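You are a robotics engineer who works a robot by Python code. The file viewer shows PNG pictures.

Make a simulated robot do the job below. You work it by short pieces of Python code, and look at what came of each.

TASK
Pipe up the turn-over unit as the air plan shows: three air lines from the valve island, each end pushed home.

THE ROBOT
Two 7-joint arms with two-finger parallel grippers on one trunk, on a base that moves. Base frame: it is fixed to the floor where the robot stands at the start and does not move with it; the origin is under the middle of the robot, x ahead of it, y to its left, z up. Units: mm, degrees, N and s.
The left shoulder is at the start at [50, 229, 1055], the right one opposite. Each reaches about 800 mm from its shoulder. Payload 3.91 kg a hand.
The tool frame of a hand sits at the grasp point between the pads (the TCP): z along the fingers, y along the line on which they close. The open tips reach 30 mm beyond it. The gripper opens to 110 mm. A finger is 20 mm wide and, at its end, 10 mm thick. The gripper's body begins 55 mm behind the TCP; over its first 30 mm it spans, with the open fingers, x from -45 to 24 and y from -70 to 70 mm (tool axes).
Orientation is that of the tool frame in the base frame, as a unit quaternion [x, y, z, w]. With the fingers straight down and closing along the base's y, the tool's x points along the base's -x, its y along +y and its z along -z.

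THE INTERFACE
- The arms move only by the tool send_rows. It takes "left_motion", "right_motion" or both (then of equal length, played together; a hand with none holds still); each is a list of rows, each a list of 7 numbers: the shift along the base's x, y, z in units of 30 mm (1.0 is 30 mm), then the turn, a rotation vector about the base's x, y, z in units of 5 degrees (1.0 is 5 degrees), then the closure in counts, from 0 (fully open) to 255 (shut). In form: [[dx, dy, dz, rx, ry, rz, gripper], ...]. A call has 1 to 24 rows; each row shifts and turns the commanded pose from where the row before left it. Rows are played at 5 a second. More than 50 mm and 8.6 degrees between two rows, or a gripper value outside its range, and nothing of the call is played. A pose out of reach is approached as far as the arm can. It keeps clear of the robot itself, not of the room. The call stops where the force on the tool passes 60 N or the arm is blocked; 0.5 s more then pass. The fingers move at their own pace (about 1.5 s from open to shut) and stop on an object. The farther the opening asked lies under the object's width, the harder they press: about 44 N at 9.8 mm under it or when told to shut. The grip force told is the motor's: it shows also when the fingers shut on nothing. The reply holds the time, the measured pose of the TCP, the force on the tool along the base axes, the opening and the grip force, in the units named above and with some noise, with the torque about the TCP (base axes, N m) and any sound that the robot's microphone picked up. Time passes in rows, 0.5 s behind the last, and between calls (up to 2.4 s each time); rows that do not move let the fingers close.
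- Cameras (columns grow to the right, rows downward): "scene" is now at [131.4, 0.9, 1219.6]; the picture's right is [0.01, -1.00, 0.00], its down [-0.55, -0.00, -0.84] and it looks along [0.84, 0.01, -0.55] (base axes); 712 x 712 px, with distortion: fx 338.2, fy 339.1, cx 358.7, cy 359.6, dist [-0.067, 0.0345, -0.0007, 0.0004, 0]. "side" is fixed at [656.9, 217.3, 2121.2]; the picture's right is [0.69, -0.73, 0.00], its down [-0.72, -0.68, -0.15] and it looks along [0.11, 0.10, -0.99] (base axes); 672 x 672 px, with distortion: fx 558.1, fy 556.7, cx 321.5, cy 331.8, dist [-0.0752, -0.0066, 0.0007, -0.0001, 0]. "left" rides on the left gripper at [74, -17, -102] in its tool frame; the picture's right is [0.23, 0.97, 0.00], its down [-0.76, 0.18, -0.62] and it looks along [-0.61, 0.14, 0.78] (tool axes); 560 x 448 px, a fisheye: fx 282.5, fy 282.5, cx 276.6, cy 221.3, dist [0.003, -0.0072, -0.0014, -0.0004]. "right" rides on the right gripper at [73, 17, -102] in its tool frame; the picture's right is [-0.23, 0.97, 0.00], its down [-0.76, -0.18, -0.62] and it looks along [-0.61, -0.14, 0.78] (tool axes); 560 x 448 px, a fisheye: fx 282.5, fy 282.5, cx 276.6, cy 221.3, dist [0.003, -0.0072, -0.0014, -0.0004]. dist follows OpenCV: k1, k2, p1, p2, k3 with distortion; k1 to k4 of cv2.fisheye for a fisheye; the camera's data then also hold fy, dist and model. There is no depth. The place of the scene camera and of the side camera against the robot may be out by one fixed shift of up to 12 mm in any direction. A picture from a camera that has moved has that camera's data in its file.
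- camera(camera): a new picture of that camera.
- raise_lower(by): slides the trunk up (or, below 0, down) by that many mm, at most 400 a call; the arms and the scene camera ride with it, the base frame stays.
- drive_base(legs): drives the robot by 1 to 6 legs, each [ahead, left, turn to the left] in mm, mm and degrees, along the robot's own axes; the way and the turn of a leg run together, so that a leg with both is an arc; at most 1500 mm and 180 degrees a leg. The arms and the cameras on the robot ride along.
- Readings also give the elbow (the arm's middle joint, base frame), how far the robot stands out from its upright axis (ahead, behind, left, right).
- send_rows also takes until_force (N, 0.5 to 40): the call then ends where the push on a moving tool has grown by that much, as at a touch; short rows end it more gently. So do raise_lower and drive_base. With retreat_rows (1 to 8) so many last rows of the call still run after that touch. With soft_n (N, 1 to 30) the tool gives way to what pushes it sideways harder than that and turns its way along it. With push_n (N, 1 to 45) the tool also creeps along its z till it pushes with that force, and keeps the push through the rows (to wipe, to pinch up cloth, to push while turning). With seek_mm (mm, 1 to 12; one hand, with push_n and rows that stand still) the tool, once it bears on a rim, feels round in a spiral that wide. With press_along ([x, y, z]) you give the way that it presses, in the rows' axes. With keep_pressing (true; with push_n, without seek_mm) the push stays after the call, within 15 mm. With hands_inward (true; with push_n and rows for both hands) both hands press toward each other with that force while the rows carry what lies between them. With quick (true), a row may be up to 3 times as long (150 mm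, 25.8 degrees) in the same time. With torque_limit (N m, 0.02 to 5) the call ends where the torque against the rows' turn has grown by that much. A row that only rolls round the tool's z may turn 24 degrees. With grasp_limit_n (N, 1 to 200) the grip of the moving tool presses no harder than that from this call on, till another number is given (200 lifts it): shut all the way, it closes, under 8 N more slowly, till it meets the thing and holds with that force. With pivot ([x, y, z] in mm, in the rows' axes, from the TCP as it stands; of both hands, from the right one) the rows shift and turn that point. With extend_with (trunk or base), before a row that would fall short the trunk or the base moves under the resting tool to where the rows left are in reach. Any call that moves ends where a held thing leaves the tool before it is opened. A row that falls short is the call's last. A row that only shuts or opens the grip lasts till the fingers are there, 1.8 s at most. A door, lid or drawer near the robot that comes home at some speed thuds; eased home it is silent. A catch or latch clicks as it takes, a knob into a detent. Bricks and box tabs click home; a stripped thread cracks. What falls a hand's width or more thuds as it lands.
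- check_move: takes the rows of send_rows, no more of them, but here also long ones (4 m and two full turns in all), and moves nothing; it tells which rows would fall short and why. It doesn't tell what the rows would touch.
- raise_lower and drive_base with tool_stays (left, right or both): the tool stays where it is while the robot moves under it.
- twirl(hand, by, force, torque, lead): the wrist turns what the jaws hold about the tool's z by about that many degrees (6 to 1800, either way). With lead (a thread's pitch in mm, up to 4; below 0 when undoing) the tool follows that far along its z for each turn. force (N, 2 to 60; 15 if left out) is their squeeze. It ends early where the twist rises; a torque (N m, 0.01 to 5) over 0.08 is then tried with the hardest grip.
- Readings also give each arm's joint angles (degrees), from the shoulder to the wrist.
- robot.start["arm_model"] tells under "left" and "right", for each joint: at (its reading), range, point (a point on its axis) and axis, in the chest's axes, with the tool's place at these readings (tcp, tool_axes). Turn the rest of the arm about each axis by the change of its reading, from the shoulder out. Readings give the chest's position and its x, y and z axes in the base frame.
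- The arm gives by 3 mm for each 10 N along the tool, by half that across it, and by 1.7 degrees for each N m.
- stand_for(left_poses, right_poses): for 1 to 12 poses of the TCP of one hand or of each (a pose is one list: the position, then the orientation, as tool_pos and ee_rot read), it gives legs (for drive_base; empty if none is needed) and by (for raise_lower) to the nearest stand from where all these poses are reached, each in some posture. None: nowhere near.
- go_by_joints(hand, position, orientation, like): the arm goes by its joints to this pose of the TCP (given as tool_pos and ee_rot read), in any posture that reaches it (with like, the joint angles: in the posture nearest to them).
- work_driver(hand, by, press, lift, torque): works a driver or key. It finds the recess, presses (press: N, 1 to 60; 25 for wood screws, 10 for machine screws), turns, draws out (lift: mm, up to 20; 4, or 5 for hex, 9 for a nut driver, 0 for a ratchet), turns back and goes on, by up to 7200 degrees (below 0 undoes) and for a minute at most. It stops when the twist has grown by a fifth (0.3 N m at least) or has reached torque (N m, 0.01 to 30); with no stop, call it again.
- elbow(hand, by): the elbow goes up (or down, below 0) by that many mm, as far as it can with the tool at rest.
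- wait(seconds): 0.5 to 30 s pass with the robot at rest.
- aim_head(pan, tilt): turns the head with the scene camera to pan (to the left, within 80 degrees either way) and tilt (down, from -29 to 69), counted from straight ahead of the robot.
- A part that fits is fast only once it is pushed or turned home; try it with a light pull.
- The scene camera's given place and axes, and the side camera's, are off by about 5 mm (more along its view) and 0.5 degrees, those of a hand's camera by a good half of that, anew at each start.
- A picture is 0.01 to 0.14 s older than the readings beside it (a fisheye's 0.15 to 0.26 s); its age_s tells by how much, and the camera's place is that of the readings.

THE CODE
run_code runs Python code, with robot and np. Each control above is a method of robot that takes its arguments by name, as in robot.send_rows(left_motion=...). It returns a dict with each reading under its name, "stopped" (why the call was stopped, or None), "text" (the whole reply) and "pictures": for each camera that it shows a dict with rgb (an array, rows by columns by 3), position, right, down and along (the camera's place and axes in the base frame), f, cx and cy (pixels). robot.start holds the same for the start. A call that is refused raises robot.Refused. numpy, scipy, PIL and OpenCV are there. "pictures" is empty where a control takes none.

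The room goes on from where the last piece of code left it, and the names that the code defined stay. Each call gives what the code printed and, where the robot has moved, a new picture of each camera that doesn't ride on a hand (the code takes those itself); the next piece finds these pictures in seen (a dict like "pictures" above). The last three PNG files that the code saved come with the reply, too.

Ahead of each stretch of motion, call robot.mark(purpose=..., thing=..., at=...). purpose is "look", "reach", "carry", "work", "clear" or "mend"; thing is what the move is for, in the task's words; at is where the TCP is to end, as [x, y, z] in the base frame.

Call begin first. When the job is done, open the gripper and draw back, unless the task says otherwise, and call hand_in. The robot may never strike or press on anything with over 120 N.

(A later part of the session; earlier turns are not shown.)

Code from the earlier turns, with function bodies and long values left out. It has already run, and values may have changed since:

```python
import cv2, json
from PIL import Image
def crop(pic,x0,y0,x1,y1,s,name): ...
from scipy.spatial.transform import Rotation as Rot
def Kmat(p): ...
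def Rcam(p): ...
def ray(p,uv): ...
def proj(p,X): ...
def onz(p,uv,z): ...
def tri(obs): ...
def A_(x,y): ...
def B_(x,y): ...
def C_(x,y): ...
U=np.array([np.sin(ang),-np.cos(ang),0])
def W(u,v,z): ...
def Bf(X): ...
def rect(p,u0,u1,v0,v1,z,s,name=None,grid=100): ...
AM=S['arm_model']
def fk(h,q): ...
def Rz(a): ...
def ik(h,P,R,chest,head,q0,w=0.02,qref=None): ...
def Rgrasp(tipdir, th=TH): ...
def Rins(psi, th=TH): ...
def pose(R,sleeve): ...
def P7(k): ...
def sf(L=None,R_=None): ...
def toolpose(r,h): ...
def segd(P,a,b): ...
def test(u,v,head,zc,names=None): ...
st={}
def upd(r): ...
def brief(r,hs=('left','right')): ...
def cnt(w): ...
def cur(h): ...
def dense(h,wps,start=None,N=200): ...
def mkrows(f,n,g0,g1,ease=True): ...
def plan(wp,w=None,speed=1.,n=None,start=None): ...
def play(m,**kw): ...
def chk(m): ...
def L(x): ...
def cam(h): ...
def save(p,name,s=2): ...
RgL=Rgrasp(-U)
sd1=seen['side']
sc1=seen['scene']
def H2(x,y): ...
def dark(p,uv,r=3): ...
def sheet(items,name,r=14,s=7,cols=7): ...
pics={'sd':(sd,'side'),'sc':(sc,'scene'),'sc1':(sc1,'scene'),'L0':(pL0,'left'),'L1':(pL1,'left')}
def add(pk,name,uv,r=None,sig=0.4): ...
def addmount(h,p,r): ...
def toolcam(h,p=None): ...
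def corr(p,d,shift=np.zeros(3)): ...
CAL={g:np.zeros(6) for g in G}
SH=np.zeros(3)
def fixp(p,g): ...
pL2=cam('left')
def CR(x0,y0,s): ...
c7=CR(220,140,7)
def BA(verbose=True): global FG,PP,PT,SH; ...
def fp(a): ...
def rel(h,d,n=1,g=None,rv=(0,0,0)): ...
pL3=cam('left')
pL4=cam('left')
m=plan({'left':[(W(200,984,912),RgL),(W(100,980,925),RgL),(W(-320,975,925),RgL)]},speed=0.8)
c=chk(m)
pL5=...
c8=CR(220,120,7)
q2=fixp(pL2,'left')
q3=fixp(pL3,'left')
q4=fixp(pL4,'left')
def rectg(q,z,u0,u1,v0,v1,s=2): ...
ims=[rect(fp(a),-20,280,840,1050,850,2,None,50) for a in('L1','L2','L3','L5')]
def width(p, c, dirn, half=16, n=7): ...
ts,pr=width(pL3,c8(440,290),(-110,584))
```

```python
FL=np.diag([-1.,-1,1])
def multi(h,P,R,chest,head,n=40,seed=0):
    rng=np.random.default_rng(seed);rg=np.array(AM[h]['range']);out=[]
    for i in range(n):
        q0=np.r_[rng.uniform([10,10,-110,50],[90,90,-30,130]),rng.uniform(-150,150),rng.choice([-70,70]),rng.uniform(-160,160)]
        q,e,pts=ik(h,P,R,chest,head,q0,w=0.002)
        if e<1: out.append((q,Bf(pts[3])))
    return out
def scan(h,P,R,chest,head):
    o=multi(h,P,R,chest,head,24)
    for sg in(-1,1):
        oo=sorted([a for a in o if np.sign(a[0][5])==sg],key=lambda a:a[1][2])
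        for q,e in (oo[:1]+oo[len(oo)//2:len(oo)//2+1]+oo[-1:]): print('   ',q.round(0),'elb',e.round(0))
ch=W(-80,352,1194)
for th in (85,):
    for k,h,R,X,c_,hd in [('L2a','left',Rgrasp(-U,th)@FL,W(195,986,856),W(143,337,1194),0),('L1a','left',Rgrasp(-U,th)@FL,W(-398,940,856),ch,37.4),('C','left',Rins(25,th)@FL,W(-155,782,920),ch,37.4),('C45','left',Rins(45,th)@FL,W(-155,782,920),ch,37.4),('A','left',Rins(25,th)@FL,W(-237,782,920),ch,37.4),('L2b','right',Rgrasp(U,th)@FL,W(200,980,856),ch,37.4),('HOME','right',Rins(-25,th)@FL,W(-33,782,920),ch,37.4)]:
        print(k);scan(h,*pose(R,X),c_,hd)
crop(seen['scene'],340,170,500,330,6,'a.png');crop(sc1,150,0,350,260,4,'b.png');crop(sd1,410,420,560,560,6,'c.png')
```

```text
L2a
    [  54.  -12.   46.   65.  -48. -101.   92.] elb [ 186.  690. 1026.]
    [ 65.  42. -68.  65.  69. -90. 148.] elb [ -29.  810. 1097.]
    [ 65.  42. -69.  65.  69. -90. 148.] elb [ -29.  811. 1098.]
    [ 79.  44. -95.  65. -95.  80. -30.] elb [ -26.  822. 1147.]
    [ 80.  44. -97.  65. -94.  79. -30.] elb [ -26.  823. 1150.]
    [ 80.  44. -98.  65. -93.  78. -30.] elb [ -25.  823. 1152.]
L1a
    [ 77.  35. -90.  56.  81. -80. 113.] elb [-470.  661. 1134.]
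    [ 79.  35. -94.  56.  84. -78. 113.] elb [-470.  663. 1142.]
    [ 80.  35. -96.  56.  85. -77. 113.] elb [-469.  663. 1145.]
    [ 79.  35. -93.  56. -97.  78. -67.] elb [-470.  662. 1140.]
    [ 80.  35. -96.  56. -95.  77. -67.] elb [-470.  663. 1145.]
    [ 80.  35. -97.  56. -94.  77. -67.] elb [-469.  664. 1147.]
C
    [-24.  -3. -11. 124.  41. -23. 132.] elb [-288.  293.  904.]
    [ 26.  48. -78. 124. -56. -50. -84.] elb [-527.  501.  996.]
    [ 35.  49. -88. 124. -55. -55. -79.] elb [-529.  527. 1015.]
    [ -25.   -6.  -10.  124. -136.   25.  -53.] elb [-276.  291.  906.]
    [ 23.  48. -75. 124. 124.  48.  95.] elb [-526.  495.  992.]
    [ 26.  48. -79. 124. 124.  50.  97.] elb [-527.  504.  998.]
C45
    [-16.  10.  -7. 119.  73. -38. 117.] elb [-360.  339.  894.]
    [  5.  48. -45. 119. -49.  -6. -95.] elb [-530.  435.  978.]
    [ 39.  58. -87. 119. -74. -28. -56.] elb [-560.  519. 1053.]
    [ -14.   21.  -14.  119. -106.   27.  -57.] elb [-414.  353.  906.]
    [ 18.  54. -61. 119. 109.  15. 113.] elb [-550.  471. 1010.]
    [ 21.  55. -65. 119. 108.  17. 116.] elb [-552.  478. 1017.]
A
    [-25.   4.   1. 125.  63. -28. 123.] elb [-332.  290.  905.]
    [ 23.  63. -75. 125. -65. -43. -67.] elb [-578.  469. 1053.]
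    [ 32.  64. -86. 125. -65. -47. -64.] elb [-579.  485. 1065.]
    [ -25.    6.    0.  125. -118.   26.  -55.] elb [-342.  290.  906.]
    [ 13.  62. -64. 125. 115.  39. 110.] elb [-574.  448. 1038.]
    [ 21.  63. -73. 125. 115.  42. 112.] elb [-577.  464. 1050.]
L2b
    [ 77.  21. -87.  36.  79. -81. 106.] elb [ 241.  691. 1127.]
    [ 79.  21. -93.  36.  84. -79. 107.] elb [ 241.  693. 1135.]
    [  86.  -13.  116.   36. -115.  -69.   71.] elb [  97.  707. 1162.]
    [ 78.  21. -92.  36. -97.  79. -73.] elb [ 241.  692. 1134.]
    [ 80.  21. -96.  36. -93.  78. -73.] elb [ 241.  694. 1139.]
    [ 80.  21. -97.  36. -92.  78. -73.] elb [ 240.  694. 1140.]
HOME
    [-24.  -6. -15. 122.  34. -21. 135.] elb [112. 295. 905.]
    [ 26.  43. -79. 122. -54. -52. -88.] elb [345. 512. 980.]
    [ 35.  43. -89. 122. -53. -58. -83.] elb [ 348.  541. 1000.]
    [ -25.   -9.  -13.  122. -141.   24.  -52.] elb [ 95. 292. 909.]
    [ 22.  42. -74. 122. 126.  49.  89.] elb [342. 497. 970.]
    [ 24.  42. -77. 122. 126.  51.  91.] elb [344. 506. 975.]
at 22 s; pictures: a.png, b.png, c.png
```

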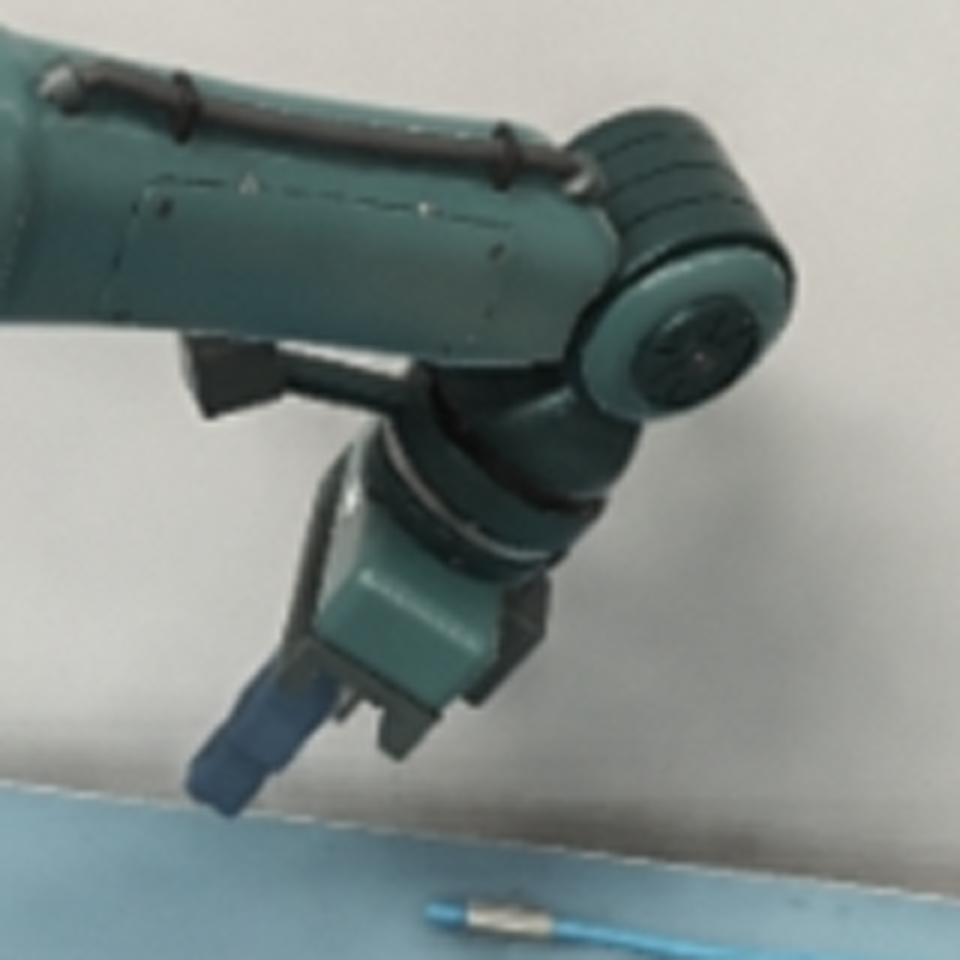

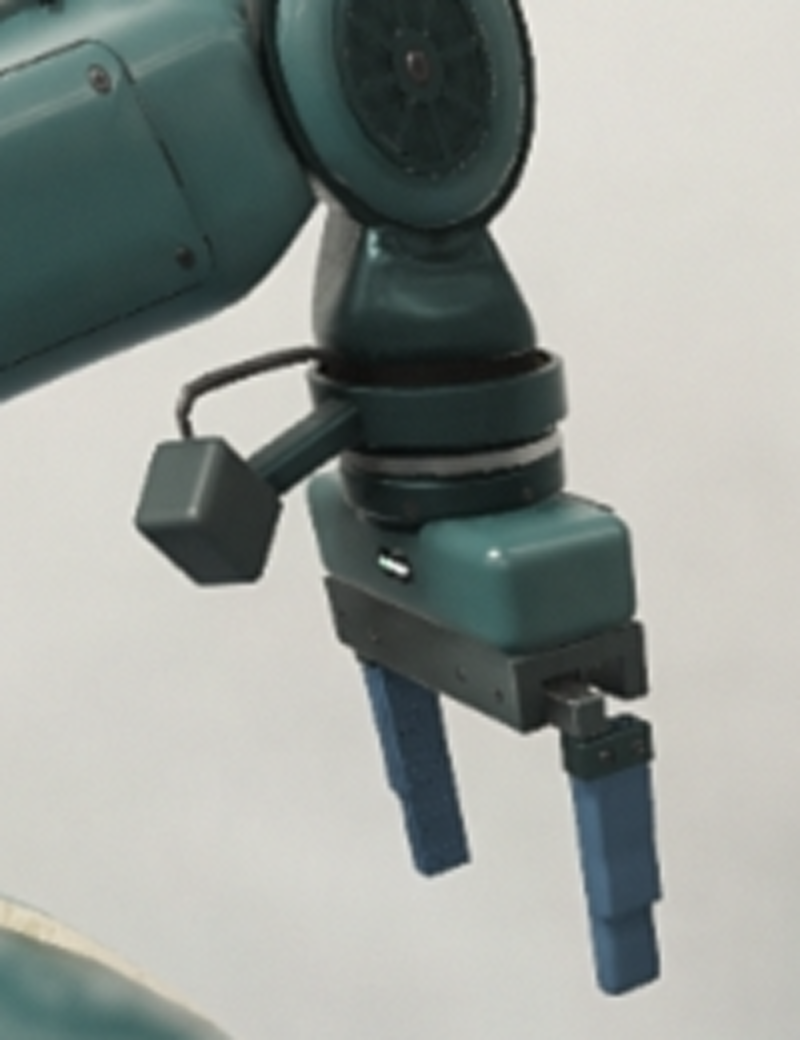

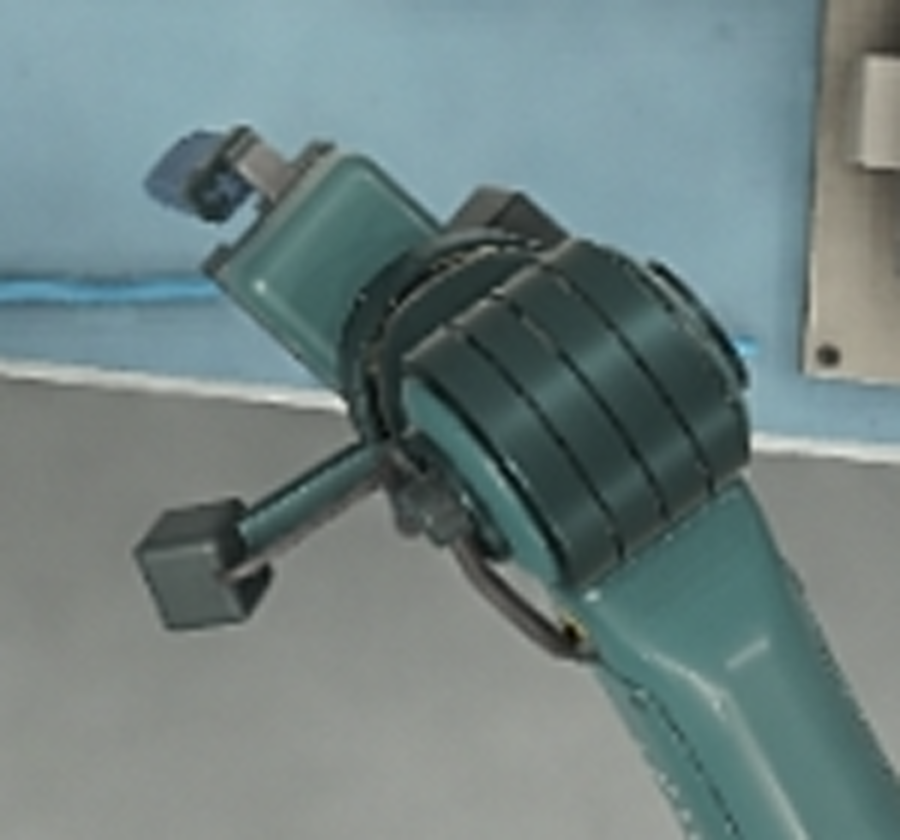

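```python
def longrows(h,wps,start=None,g=255):
    P,R=start if start is not None else cur(h);rows=[]
    for P1,R1 in wps:
        rows.append(L(np.r_[(P1-P)/30,np.degrees(Rot.from_matrix(R1@R.T).as_rotvec())/5,g]));P,R=P1,R1
    return rows
def emu(P,R,chest,head):
    c0=np.array(st['chest position']);R0=np.array(st['chest axes']).T
    M=R0@Rz(head).T;return c0+M@(P-chest),M@R
TH=87.
RgL=Rgrasp(-U,TH)@FL;RgR=Rgrasp(U,TH)@FL
T,R=cur('left')
# which way does joint 7 grow?
q=np.array(st['left_joint angles']);p0,R0,_,ax=fk('left',q);print('j7 axis',ax[6],'tool z',R0[:,2])
w=[(W(140,980,935),Rz(60)@Rgrasp(-U,75)),(W(170,985,935),Rz(120)@Rgrasp(-U,90)),(W(195,986,885),RgL)]
w+=[emu(*pose(RgL,W(-330,980,900)),ch,37.4)]
for psi,zz in [(25,960)]:
    tgt=emu(*pose(Rins(psi,TH)@FL,W(-155,782,zz)),ch,37.4)
    r=robot.check_move(left_motion=longrows('left',w+[tgt]));print(psi,r['text'])
    w2=w+[emu(*pose(Rins(90,TH)@FL,W(-200,850,1020)),ch,37.4),tgt]
    r=robot.check_move(left_motion=longrows('left',w2));print(psi,r['text'])
```

```text
j7 axis [ 0.3 -0.4  0.9] tool z [-0.3  0.4 -0.9]
25 every row is in reach
25 every row is in reach
at 22 s; pictures: scene, side
```

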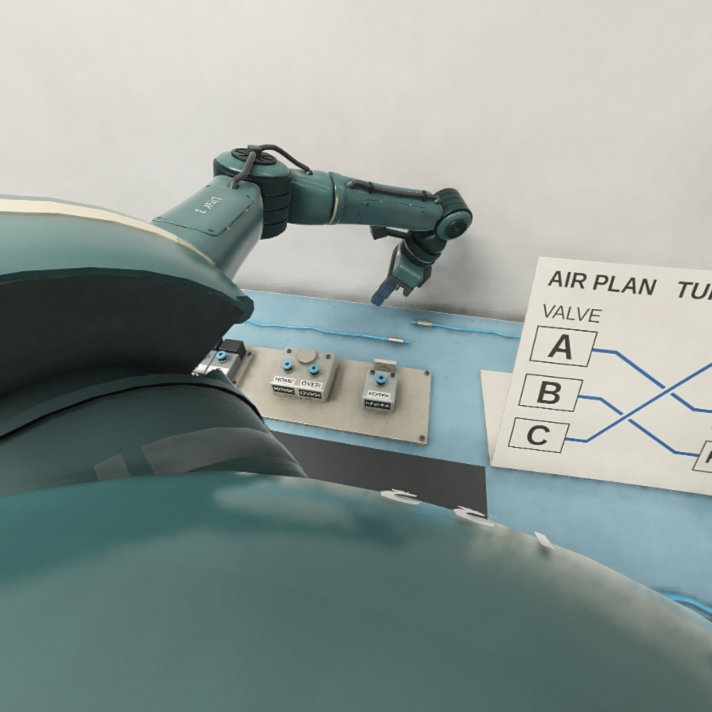

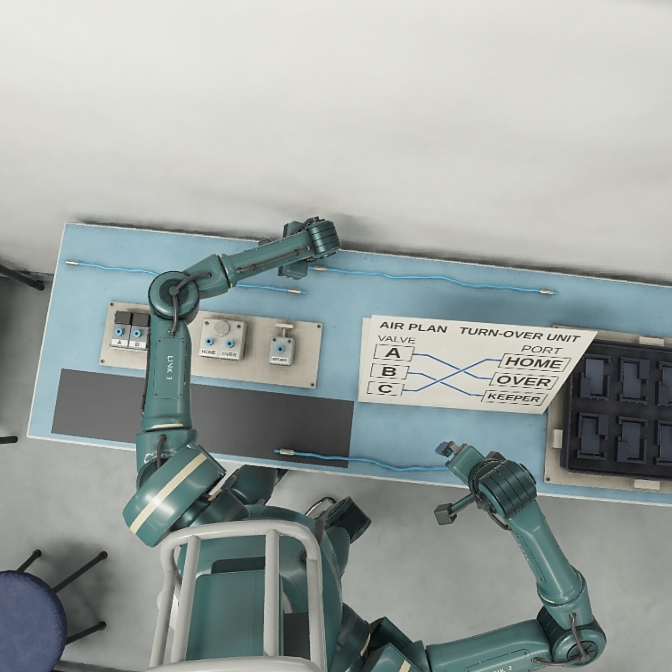

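```python
def sdfix(p): return corr(p,CAL['side']+PP['sd'],SH)
c9=CR(280,240,9);q=sdfix(seen['side'])
a=Bf(onz(q,c9(305,250),855.5));b=Bf(onz(q,c9(420,262),855.5));print(a,b,Bf(onz(q,c9(185,467),855.5)),Bf(onz(q,c9(70,455),855.5)))
us,vs=a[0]+13,(a[1]+b[1])/2
w=[(W(135,975,930),Rz(60)@Rgrasp(-U,72)),(W(170,978,925),Rz(120)@Rgrasp(-U,88)),(W(us+1,vs,915),RgL)]
m=plan({'left':w},{'left':cnt(32)});c=chk(m);print(len(m['left_motion']))
robot.mark(purpose='mend',thing='air line that slipped, left end',at=L(W(us+1,vs,881)))
r=play(m);brief(r,['left'])
pL6=cam('left');addmount('left',pL6,st);save(pL6,'a.png');crop(pL6,220,90,340,240,7,'b.png')
```

```text
[177.1 984.  855.5] [207.  983.8 855.5] [152.6 923.6 855.5] [122.8 923.8 855.5]
Traceback (most recent call last):
  File "code24", line 6, in <module>
    m=plan({'left':w},{'left':cnt(32)});c=chk(m);print(len(m['left_motion']))
                                          ~~~^^^
  File "code10", line 37, in chk
    r=robot.check_move(**m);print(r['text']);return r
Refused: the rows must be a list of 1 to 24 entries
at 22 s; pictures: none, as the robot has not moved
```

```python
def merge(rows,k):
    out=[]
    for i in range(0,len(rows),k):
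        c=np.array(rows[i:i+k]);R=Rot.identity()
        for a in c: R=Rot.from_rotvec(np.radians(a[3:6]*5))*R
        out.append(L(np.r_[c[:,:3].sum(0),np.degrees(R.as_rotvec())/5,c[-1,6]]))
    return out
def chk(m):
    n=len(next(iter(m.values())));k=int(np.ceil(n/24))
    r=robot.check_move(**{a:merge(b,k) for a,b in m.items()});print(n,'rows:',r['text']);return r['text'].startswith('every row is in reach')
m=plan({'left':w},{'left':cnt(32)},speed=1.15)
if chk(m):
    robot.mark(purpose='mend',thing='air line that slipped, left end',at=L(W(us+1,vs,881)))
    r=play(m);brief(r,['left'])
    pL6=cam('left');addmount('left',pL6,st);save(pL6,'a.png');crop(pL6,220,90,340,240,7,'b.png')
```

```text
25 rows: every row is in reach
t 27.6 stopped None
  left uvz [190.8 983.7 915.5] F [ 0.7  0.2 -0.4] w 31.9 gf 0.1 q [ 77.  47. -86.  70.  82. -84. 150.] elb [ -43.  819. 1150.]
at 28 s; pictures: scene, side, a.png, b.png
```

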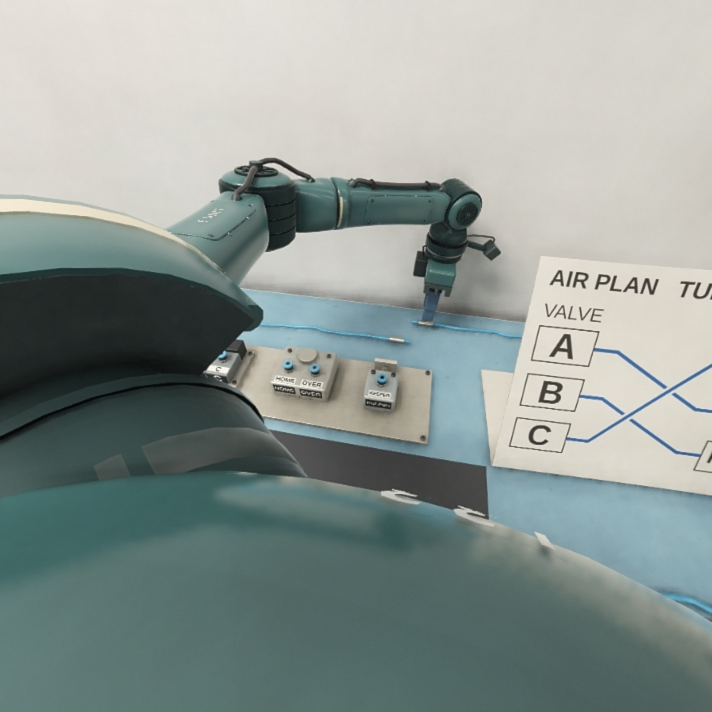

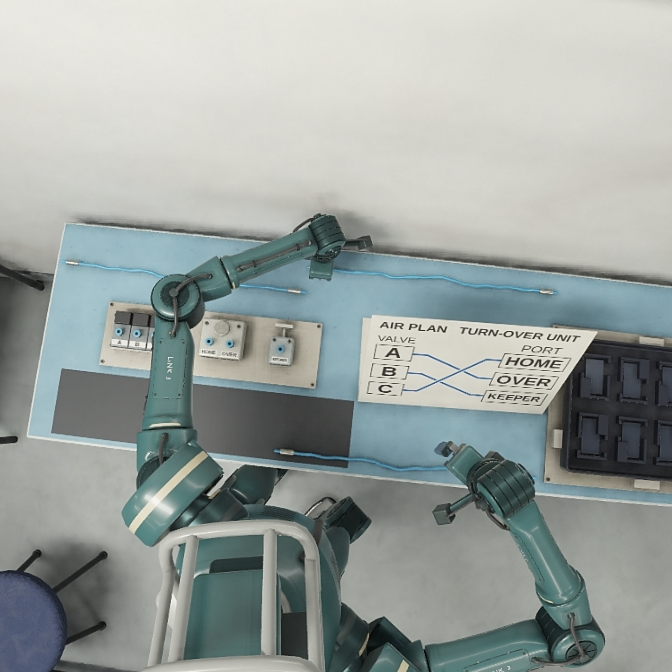

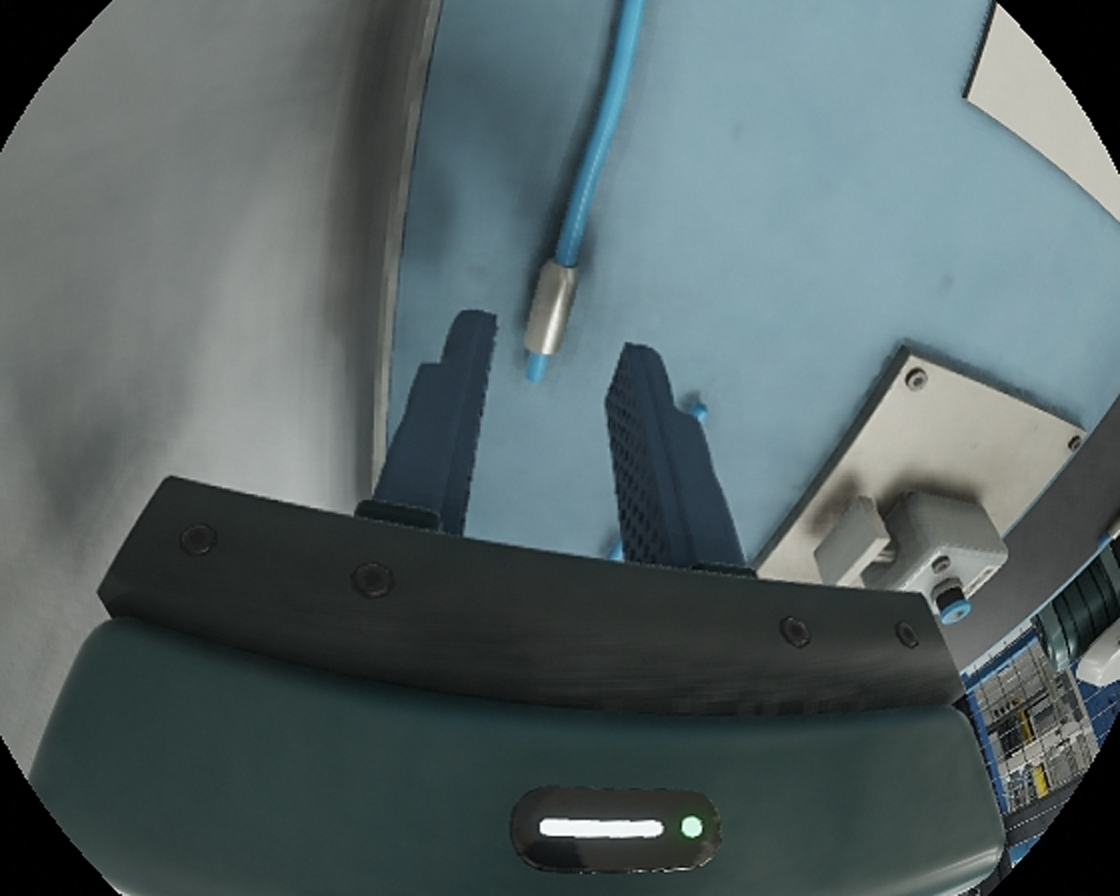

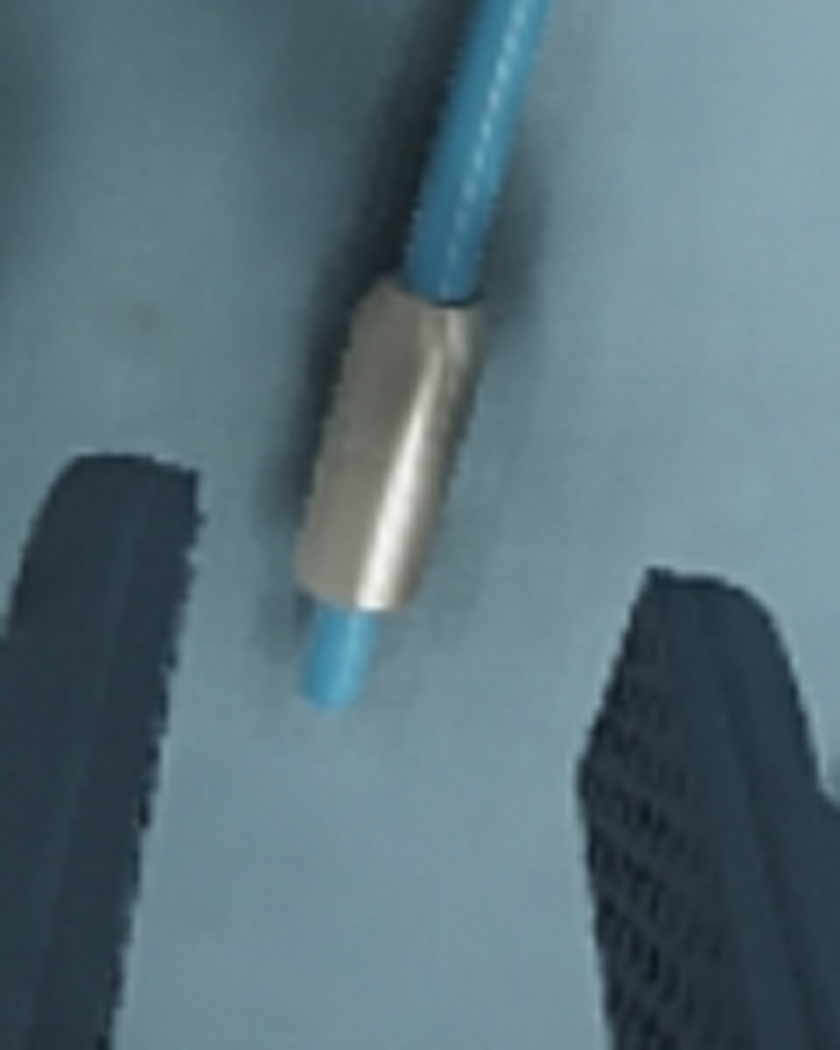

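```python
pics['L6']=(pL6,'left')
add('L6','sBR',H2(917,378),None,0.6);add('L6','sFR',H2(1075,443),None,0.8);add('L6','ks2',H2(941,563),None,0.8);add('L6','KEEPER',H2(957,612),None,0.8)
BA()
c10=CR(220,90,7);q=fp('L6');q0=fixp(pL6,'left')
for k,uv,z in [('tip',(328,712),857),('front top',(355,610),861),('frontL',(297,570),855.5),('frontR',(420,585),855.5),('rearL',(355,320),855.5),('rearR',(482,345),855.5),('rear',(442,303),858.5)]: print(k,Bf(onz(q,c10(*uv),z)),Bf(onz(q0,c10(*uv),z)))
T,R=cur('left');print(Bf(T),Bf(R.T)*100)
```

```text
cost 56.288670040431455 SH [-1.33 -7.58 -7.45] fg [-0.59  0.26 -0.04]
side [-0.01  0.48 -0.68 -0.13 -0.04  0.07]
scene [ 0.13  3.61  1.25 -0.04  0.07  0.16]
left [ 0.49 -1.51  5.56  0.1   0.13 -0.29]
right [ 0.36 -0.55 -5.71  0.05 -0.04 -0.04]
{'sd': 0.09, 'sc': 0.99, 'sc1': 0.27, 'L0': 0.41, 'L1': 0.38, 'L2': 0.31, 'L3': 0.23, 'L5': 0.31, 'L6': 0.31, 'fleft': 0.37, 'fright': 0.35}
HOME [-32.9 781.6 907.8]; KEEPER [125.9 780.6 906.2]; OVER [ 13.3 781.6 906.7]; ks1 [108.7 802.  892.9]; ks2 [142.6 801.8 892.8]; sBL [-283.2  850.6  852.8]; sBR [202.5 847.4 857.4]; sFR [201.9 713.4 857.2]; t1 [166.6 925.4 856.9]; t2 [183.9 984.8 858.1]; us1 [-45.6 823.9 891.2]; us2 [ 26.9 823.3 893. ]; vs1 [-128.5  824.4  866.6]; 
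tip [161.7 982.7 857. ] [161.5 982.7 857. ]
front top [175.9 983.2 861. ] [175.6 983.2 861. ]
frontL [175.4 988.6 855.5] [175.1 988.7 855.5]
frontR [176.5 977.5 855.5] [176.2 977.5 855.5]
rearL [200.8 989.  855.5] [200.4 989.1 855.5]
rearR [201.1 978.1 855.5] [200.8 978.2 855.5]
rear [205.3 982.7 858.5] [205.  982.7 858.5]
[190.8 983.7 915.5] [[  99.8    0.2   -5.6]
 [   0.2 -100.     0.3]
 [  -5.6   -0.3  -99.8]]
at 28 s; pictures: none, as the robot has not moved
```

```python
m=plan({'left':[(W(189.8,983.2,886),RgL)]},n=3)
r=play(m);brief(r,['left'])
r=play({'left_motion':rel('left',[0,0,-10.5],7)},until_force=3);brief(r,['left'])
pL7=cam('left');addmount('left',pL7,st);crop(pL7,220,90,340,240,7,'a.png')
r=play({'left_motion':rel('left',[0,0,0],4,255)});brief(r,['left'])
pL8=cam('left');crop(pL8,220,90,340,240,7,'b.png')
```

```text
t 28.5 stopped None
  left uvz [191.4 985.7 887. ] F [-0.3  0.3  0.1] w 31.9 gf 0.0 q [ 74.  46. -87.  67.  81. -81. 149.] elb [ -41.  817. 1139.]
STOP stopped in row 6 (left hand): the force on the tool changed by as much as was asked; the commanded pose now lies on the row's line, as far along as the tool got
t 30.3 stopped stopped in row 6 (left hand): the force on the tool changed by as much as was asked; the commanded pose now lies on the row's line, as far along as the tool got
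  left uvz [190.7 983.6 880.3] F [ 0.9 -0.5  0.7] w 31.9 gf 0.0 q [ 74.  46. -86.  67.  81. -81. 149.] elb [ -39.  817. 1135.]
t 31.6 stopped None
  left uvz [190.7 983.6 880.3] F [-0.6 -0.3 -0.6] w 10.1 gf 43.8 q [ 74.  46. -86.  67.  81. -81. 149.] elb [ -39.  817. 1135.]
at 32 s; pictures: scene, side, a.png, b.png
```

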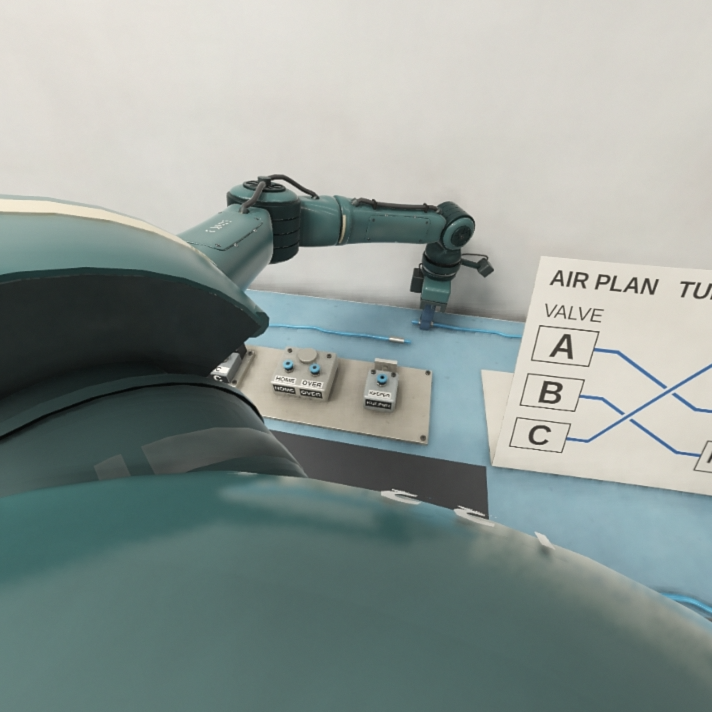

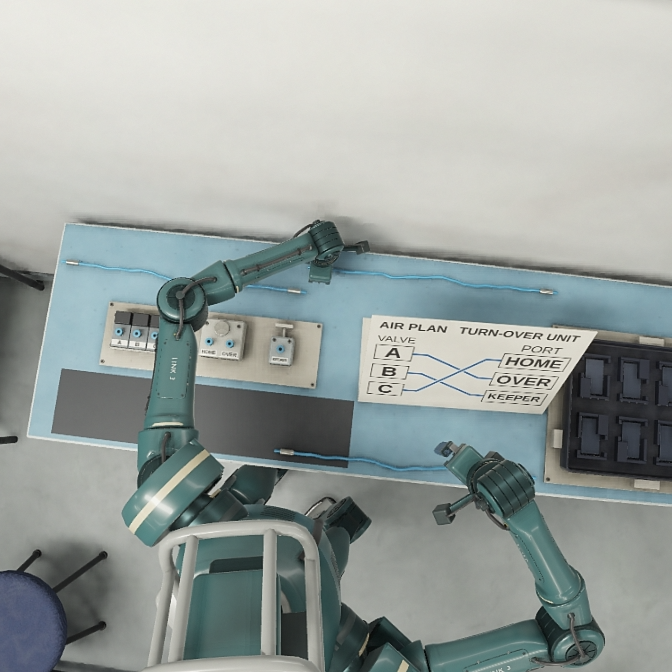

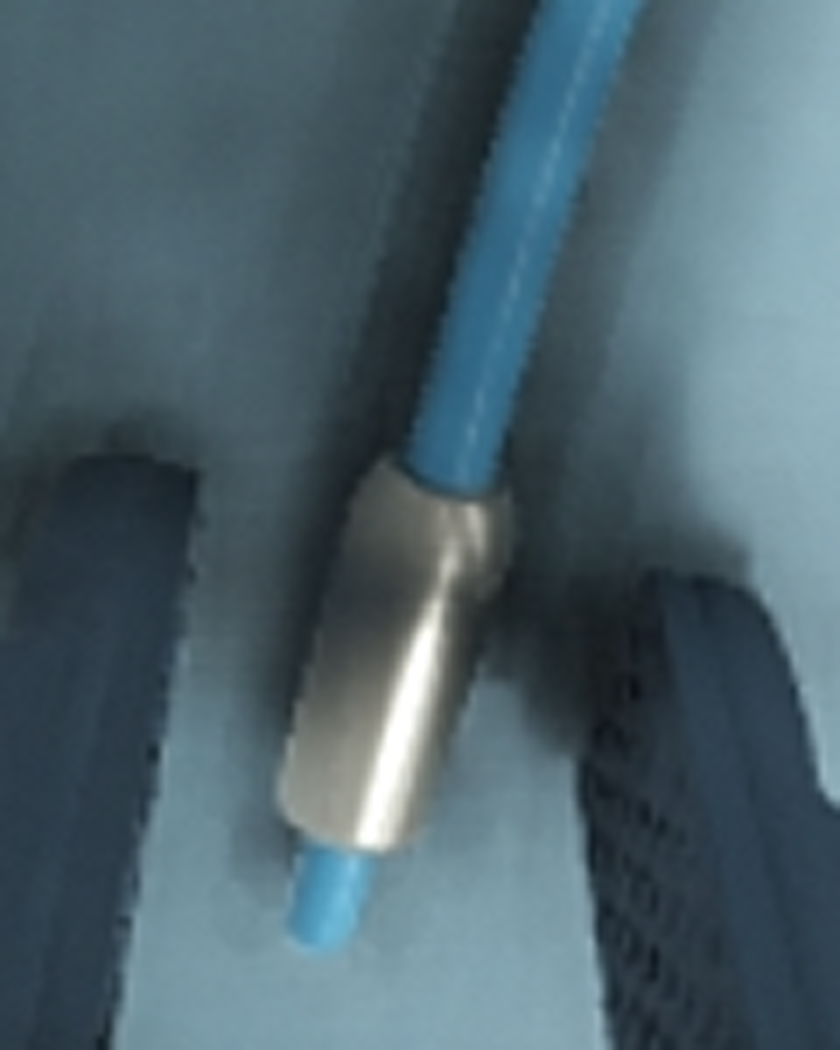

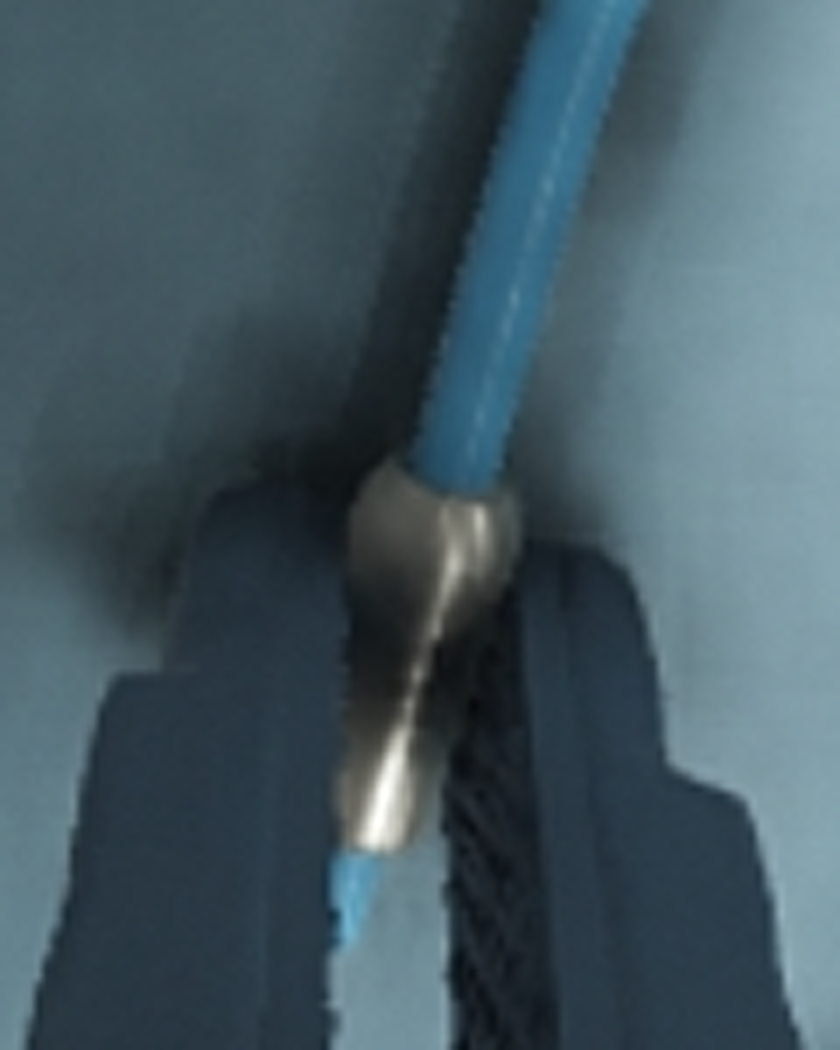

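```python
robot.mark(purpose='carry',thing='air line from behind the air plan',at=L(W(-330,975,915)))
m=plan({'left':[(W(180,983,905),RgL)]},n=6)
r=play(m);brief(r,['left']);print(r['left_wrist_torque'])
pL9=cam('left');crop(pL9,220,90,340,240,7,'b.png');crop(robot.camera(camera='scene')['pictures']['scene'],380,270,540,360,7,'a.png')
```

```text
t 33.2 stopped None
  left uvz [177.4 984.1 905. ] F [-0.5 -1.   0.8] w 10.1 gf 44.3 q [ 75.  50. -85.  72.  82. -83. 149.] elb [ -56.  814. 1147.]
[0.01, -0.02, 0.01]
at 33 s; pictures: scene, side, b.png, a.png
```

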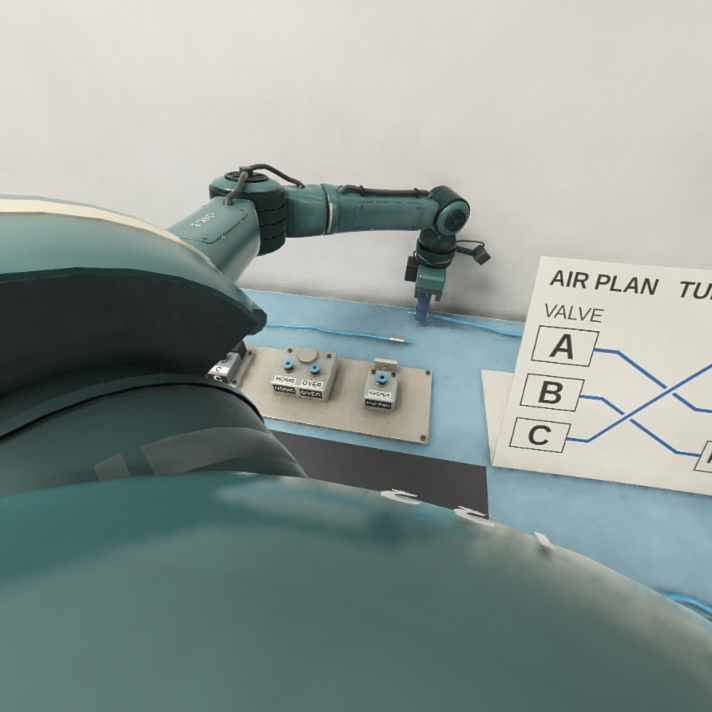

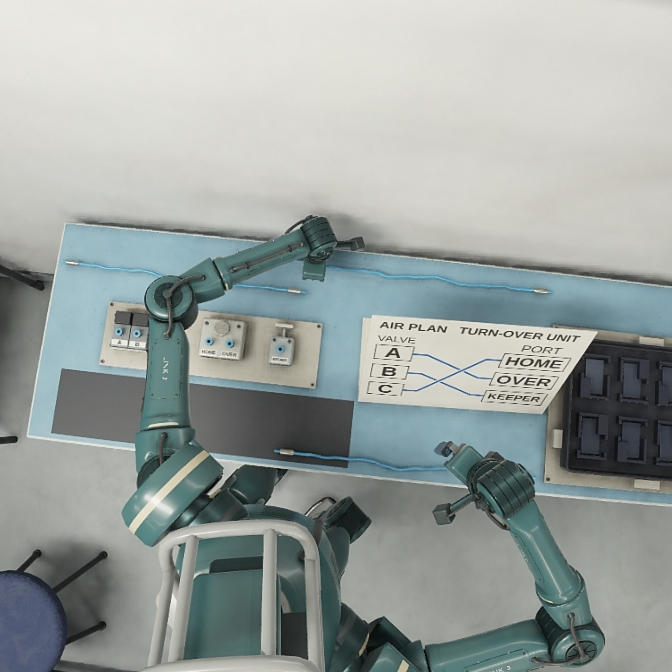

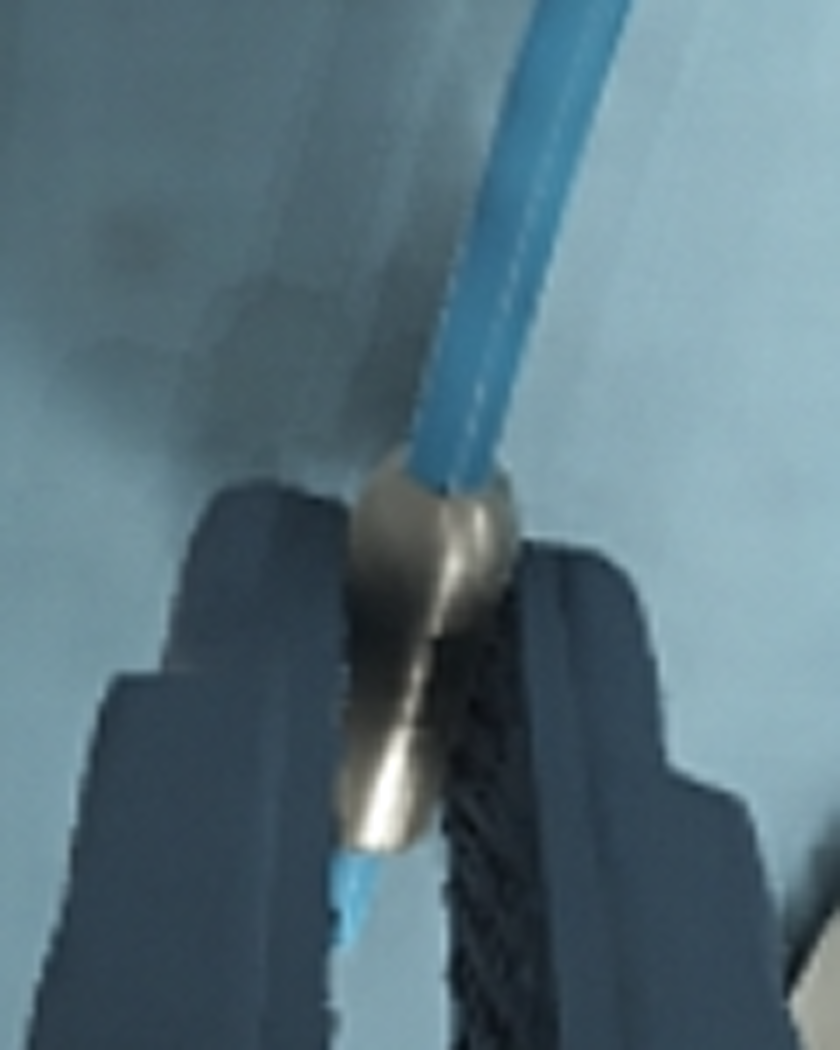

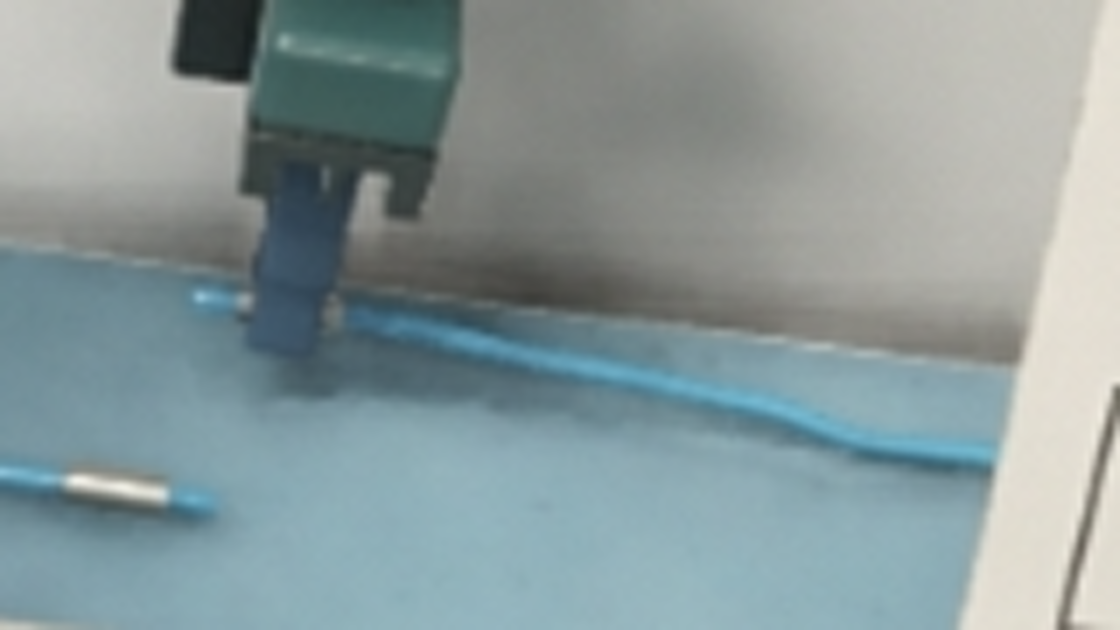

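```python
m=plan({'left':[(W(-330,980,908),RgL)]},speed=0.75)
if chk(m):
    r=play(m);brief(r,['left'])
    pL10=cam('left');addmount('left',pL10,st);crop(pL10,220,90,340,240,7,'b.png');save(pL10,'a.png')
```

```text
19 rows: every row is in reach
t 37.5 stopped None
  left uvz [-330.5  980.4  906.4] F [-0.4 -0.3 -1.2] w 10.1 gf 44.6 q [ 57.  93. -87.  49. 108. -69.  81.] elb [-251.  703. 1196.]
at 38 s; pictures: scene, side, b.png, a.png
```

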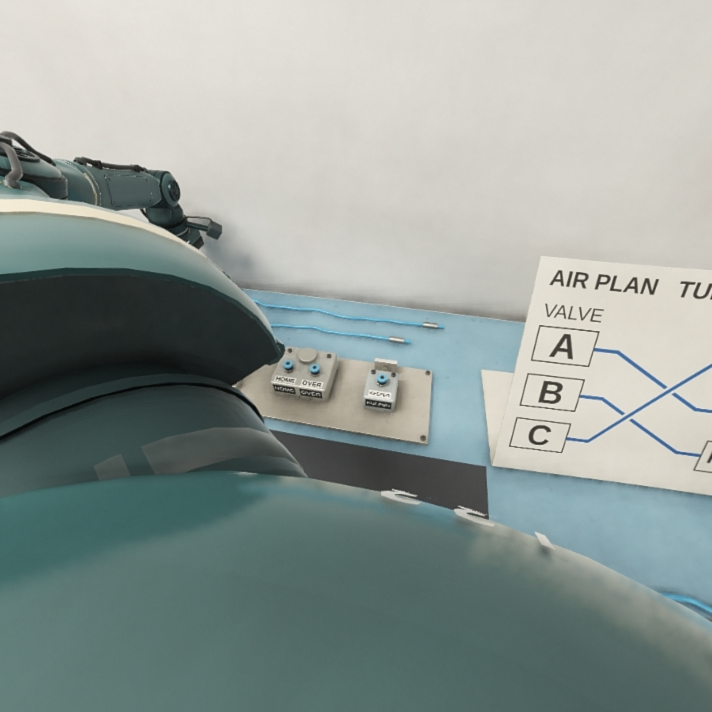

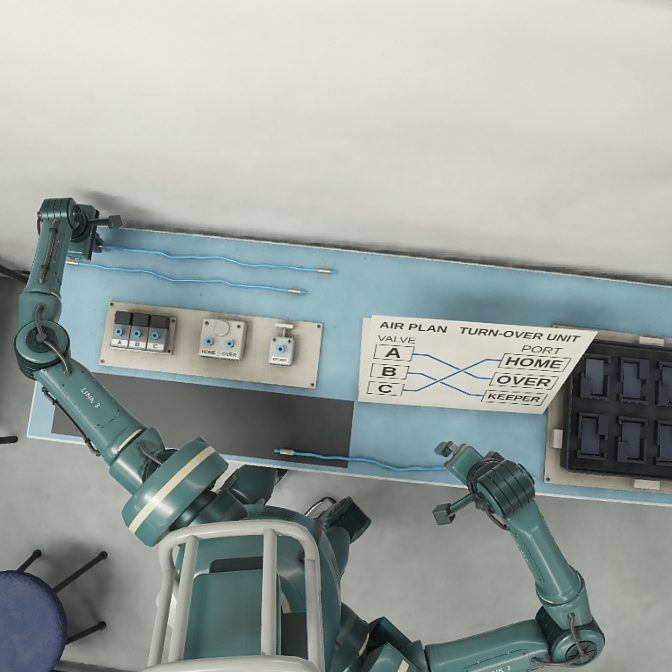

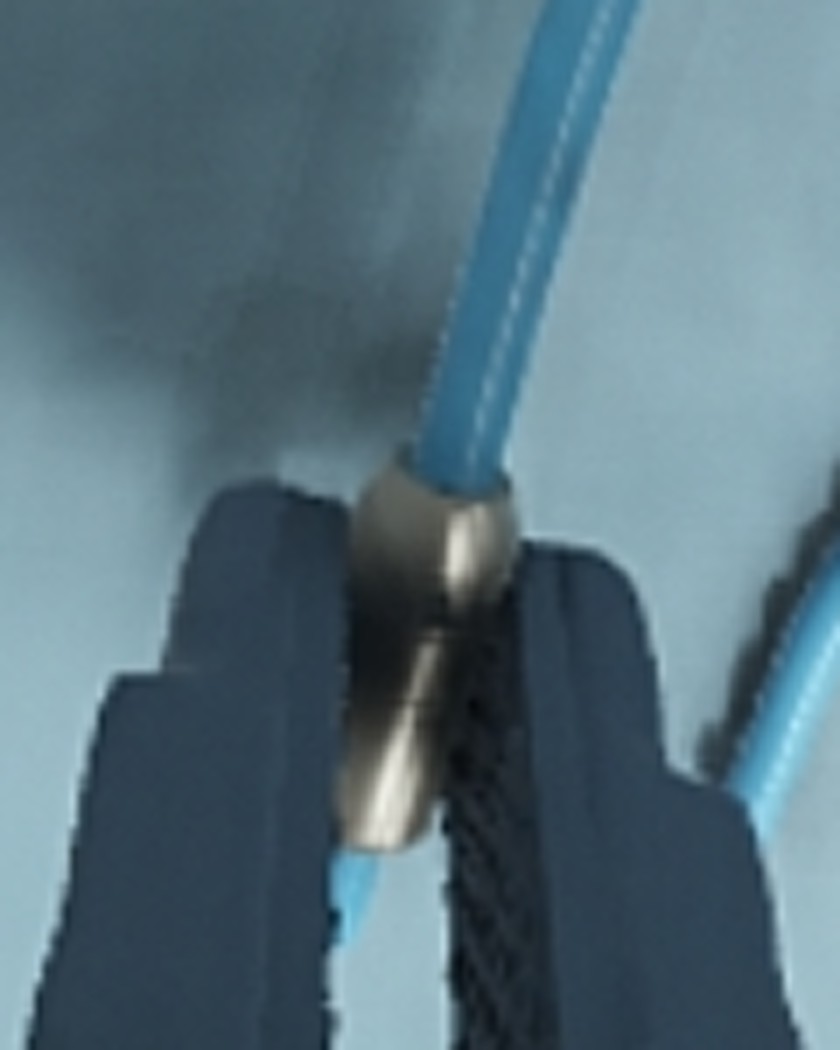

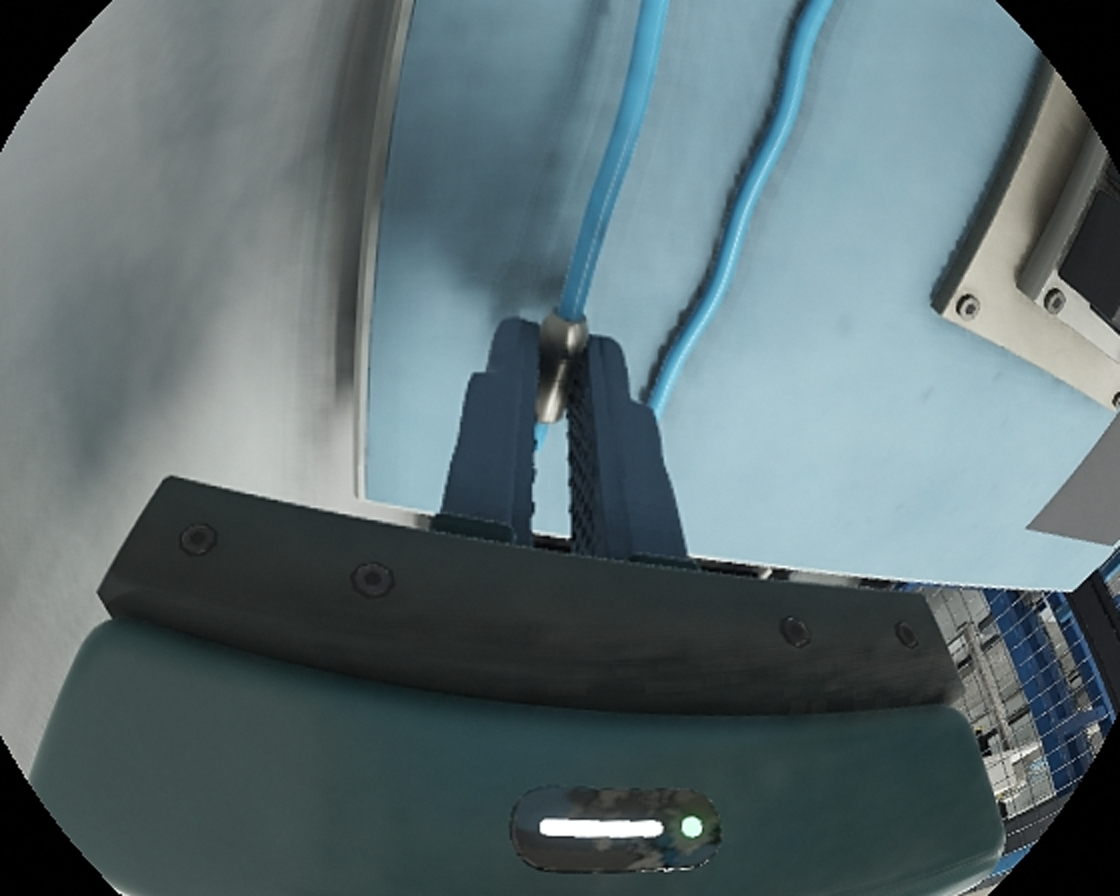

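```python
def legs_to(targets):
    x,y,hd=st['robot x, y, heading'];out=[]
    for u,v,h1 in targets:
        g=W(u,v,0);d=(Rz(hd).T@np.array([g[0]-x,g[1]-y,0]))[:2];th=np.radians(h1-hd)
        if abs(th)>1e-4:
            Vm=np.array([[np.sin(th)/th,-(1-np.cos(th))/th],[(1-np.cos(th))/th,np.sin(th)/th]]);d=np.linalg.solve(Vm,d)
        out.append(L([d[0],d[1],h1-hd]));x,y,hd=g[0],g[1],h1
    return out
lg=legs_to([(30,322,18.7),(-75,352,37.4)]);print(lg)
q=sdfix(seen['side']);crop(seen['side'],280,240,400,310,9,'c.png')
robot.mark(purpose='reach',thing='first air line, right end',at=L(W(205,980,881)))
r=upd(robot.drive_base(legs=lg,tool_stays='left'));brief(r);print(r['robot x, y, heading'],Bf([*r['robot x, y, heading'][:2],0]),r['chest position'])
r=upd(robot.aim_head(pan=0,tilt=48))
```

```text
[[-66.63274768797234, 93.02938032042617, 18.599999999999998], [12.598451916385477, 108.96192501928337, 18.7]]
t 43.9 stopped None
  left uvz [-330.3  979.8  905.9] F [ 0.2  0.1 -0.2] w 10.1 gf 44.0 q [ 78.  17. -83.  33.  78. -83. 106.] elb [-377.  686. 1138.]
  right uvz [  50.4  746.7 1159.5] F [ 0.4 -0.1 -0.3] w 109.8 gf 0.0 q [  94.   34.  -66.  108.  -78.  114. -103.] elb [ 312.  668. 1226.]
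[235.1, 261.8, 38.4] [-65.2 345.8   0. ] [233.1, 266.0, 1199.8]
at 46 s; pictures: scene, side, c.png
```

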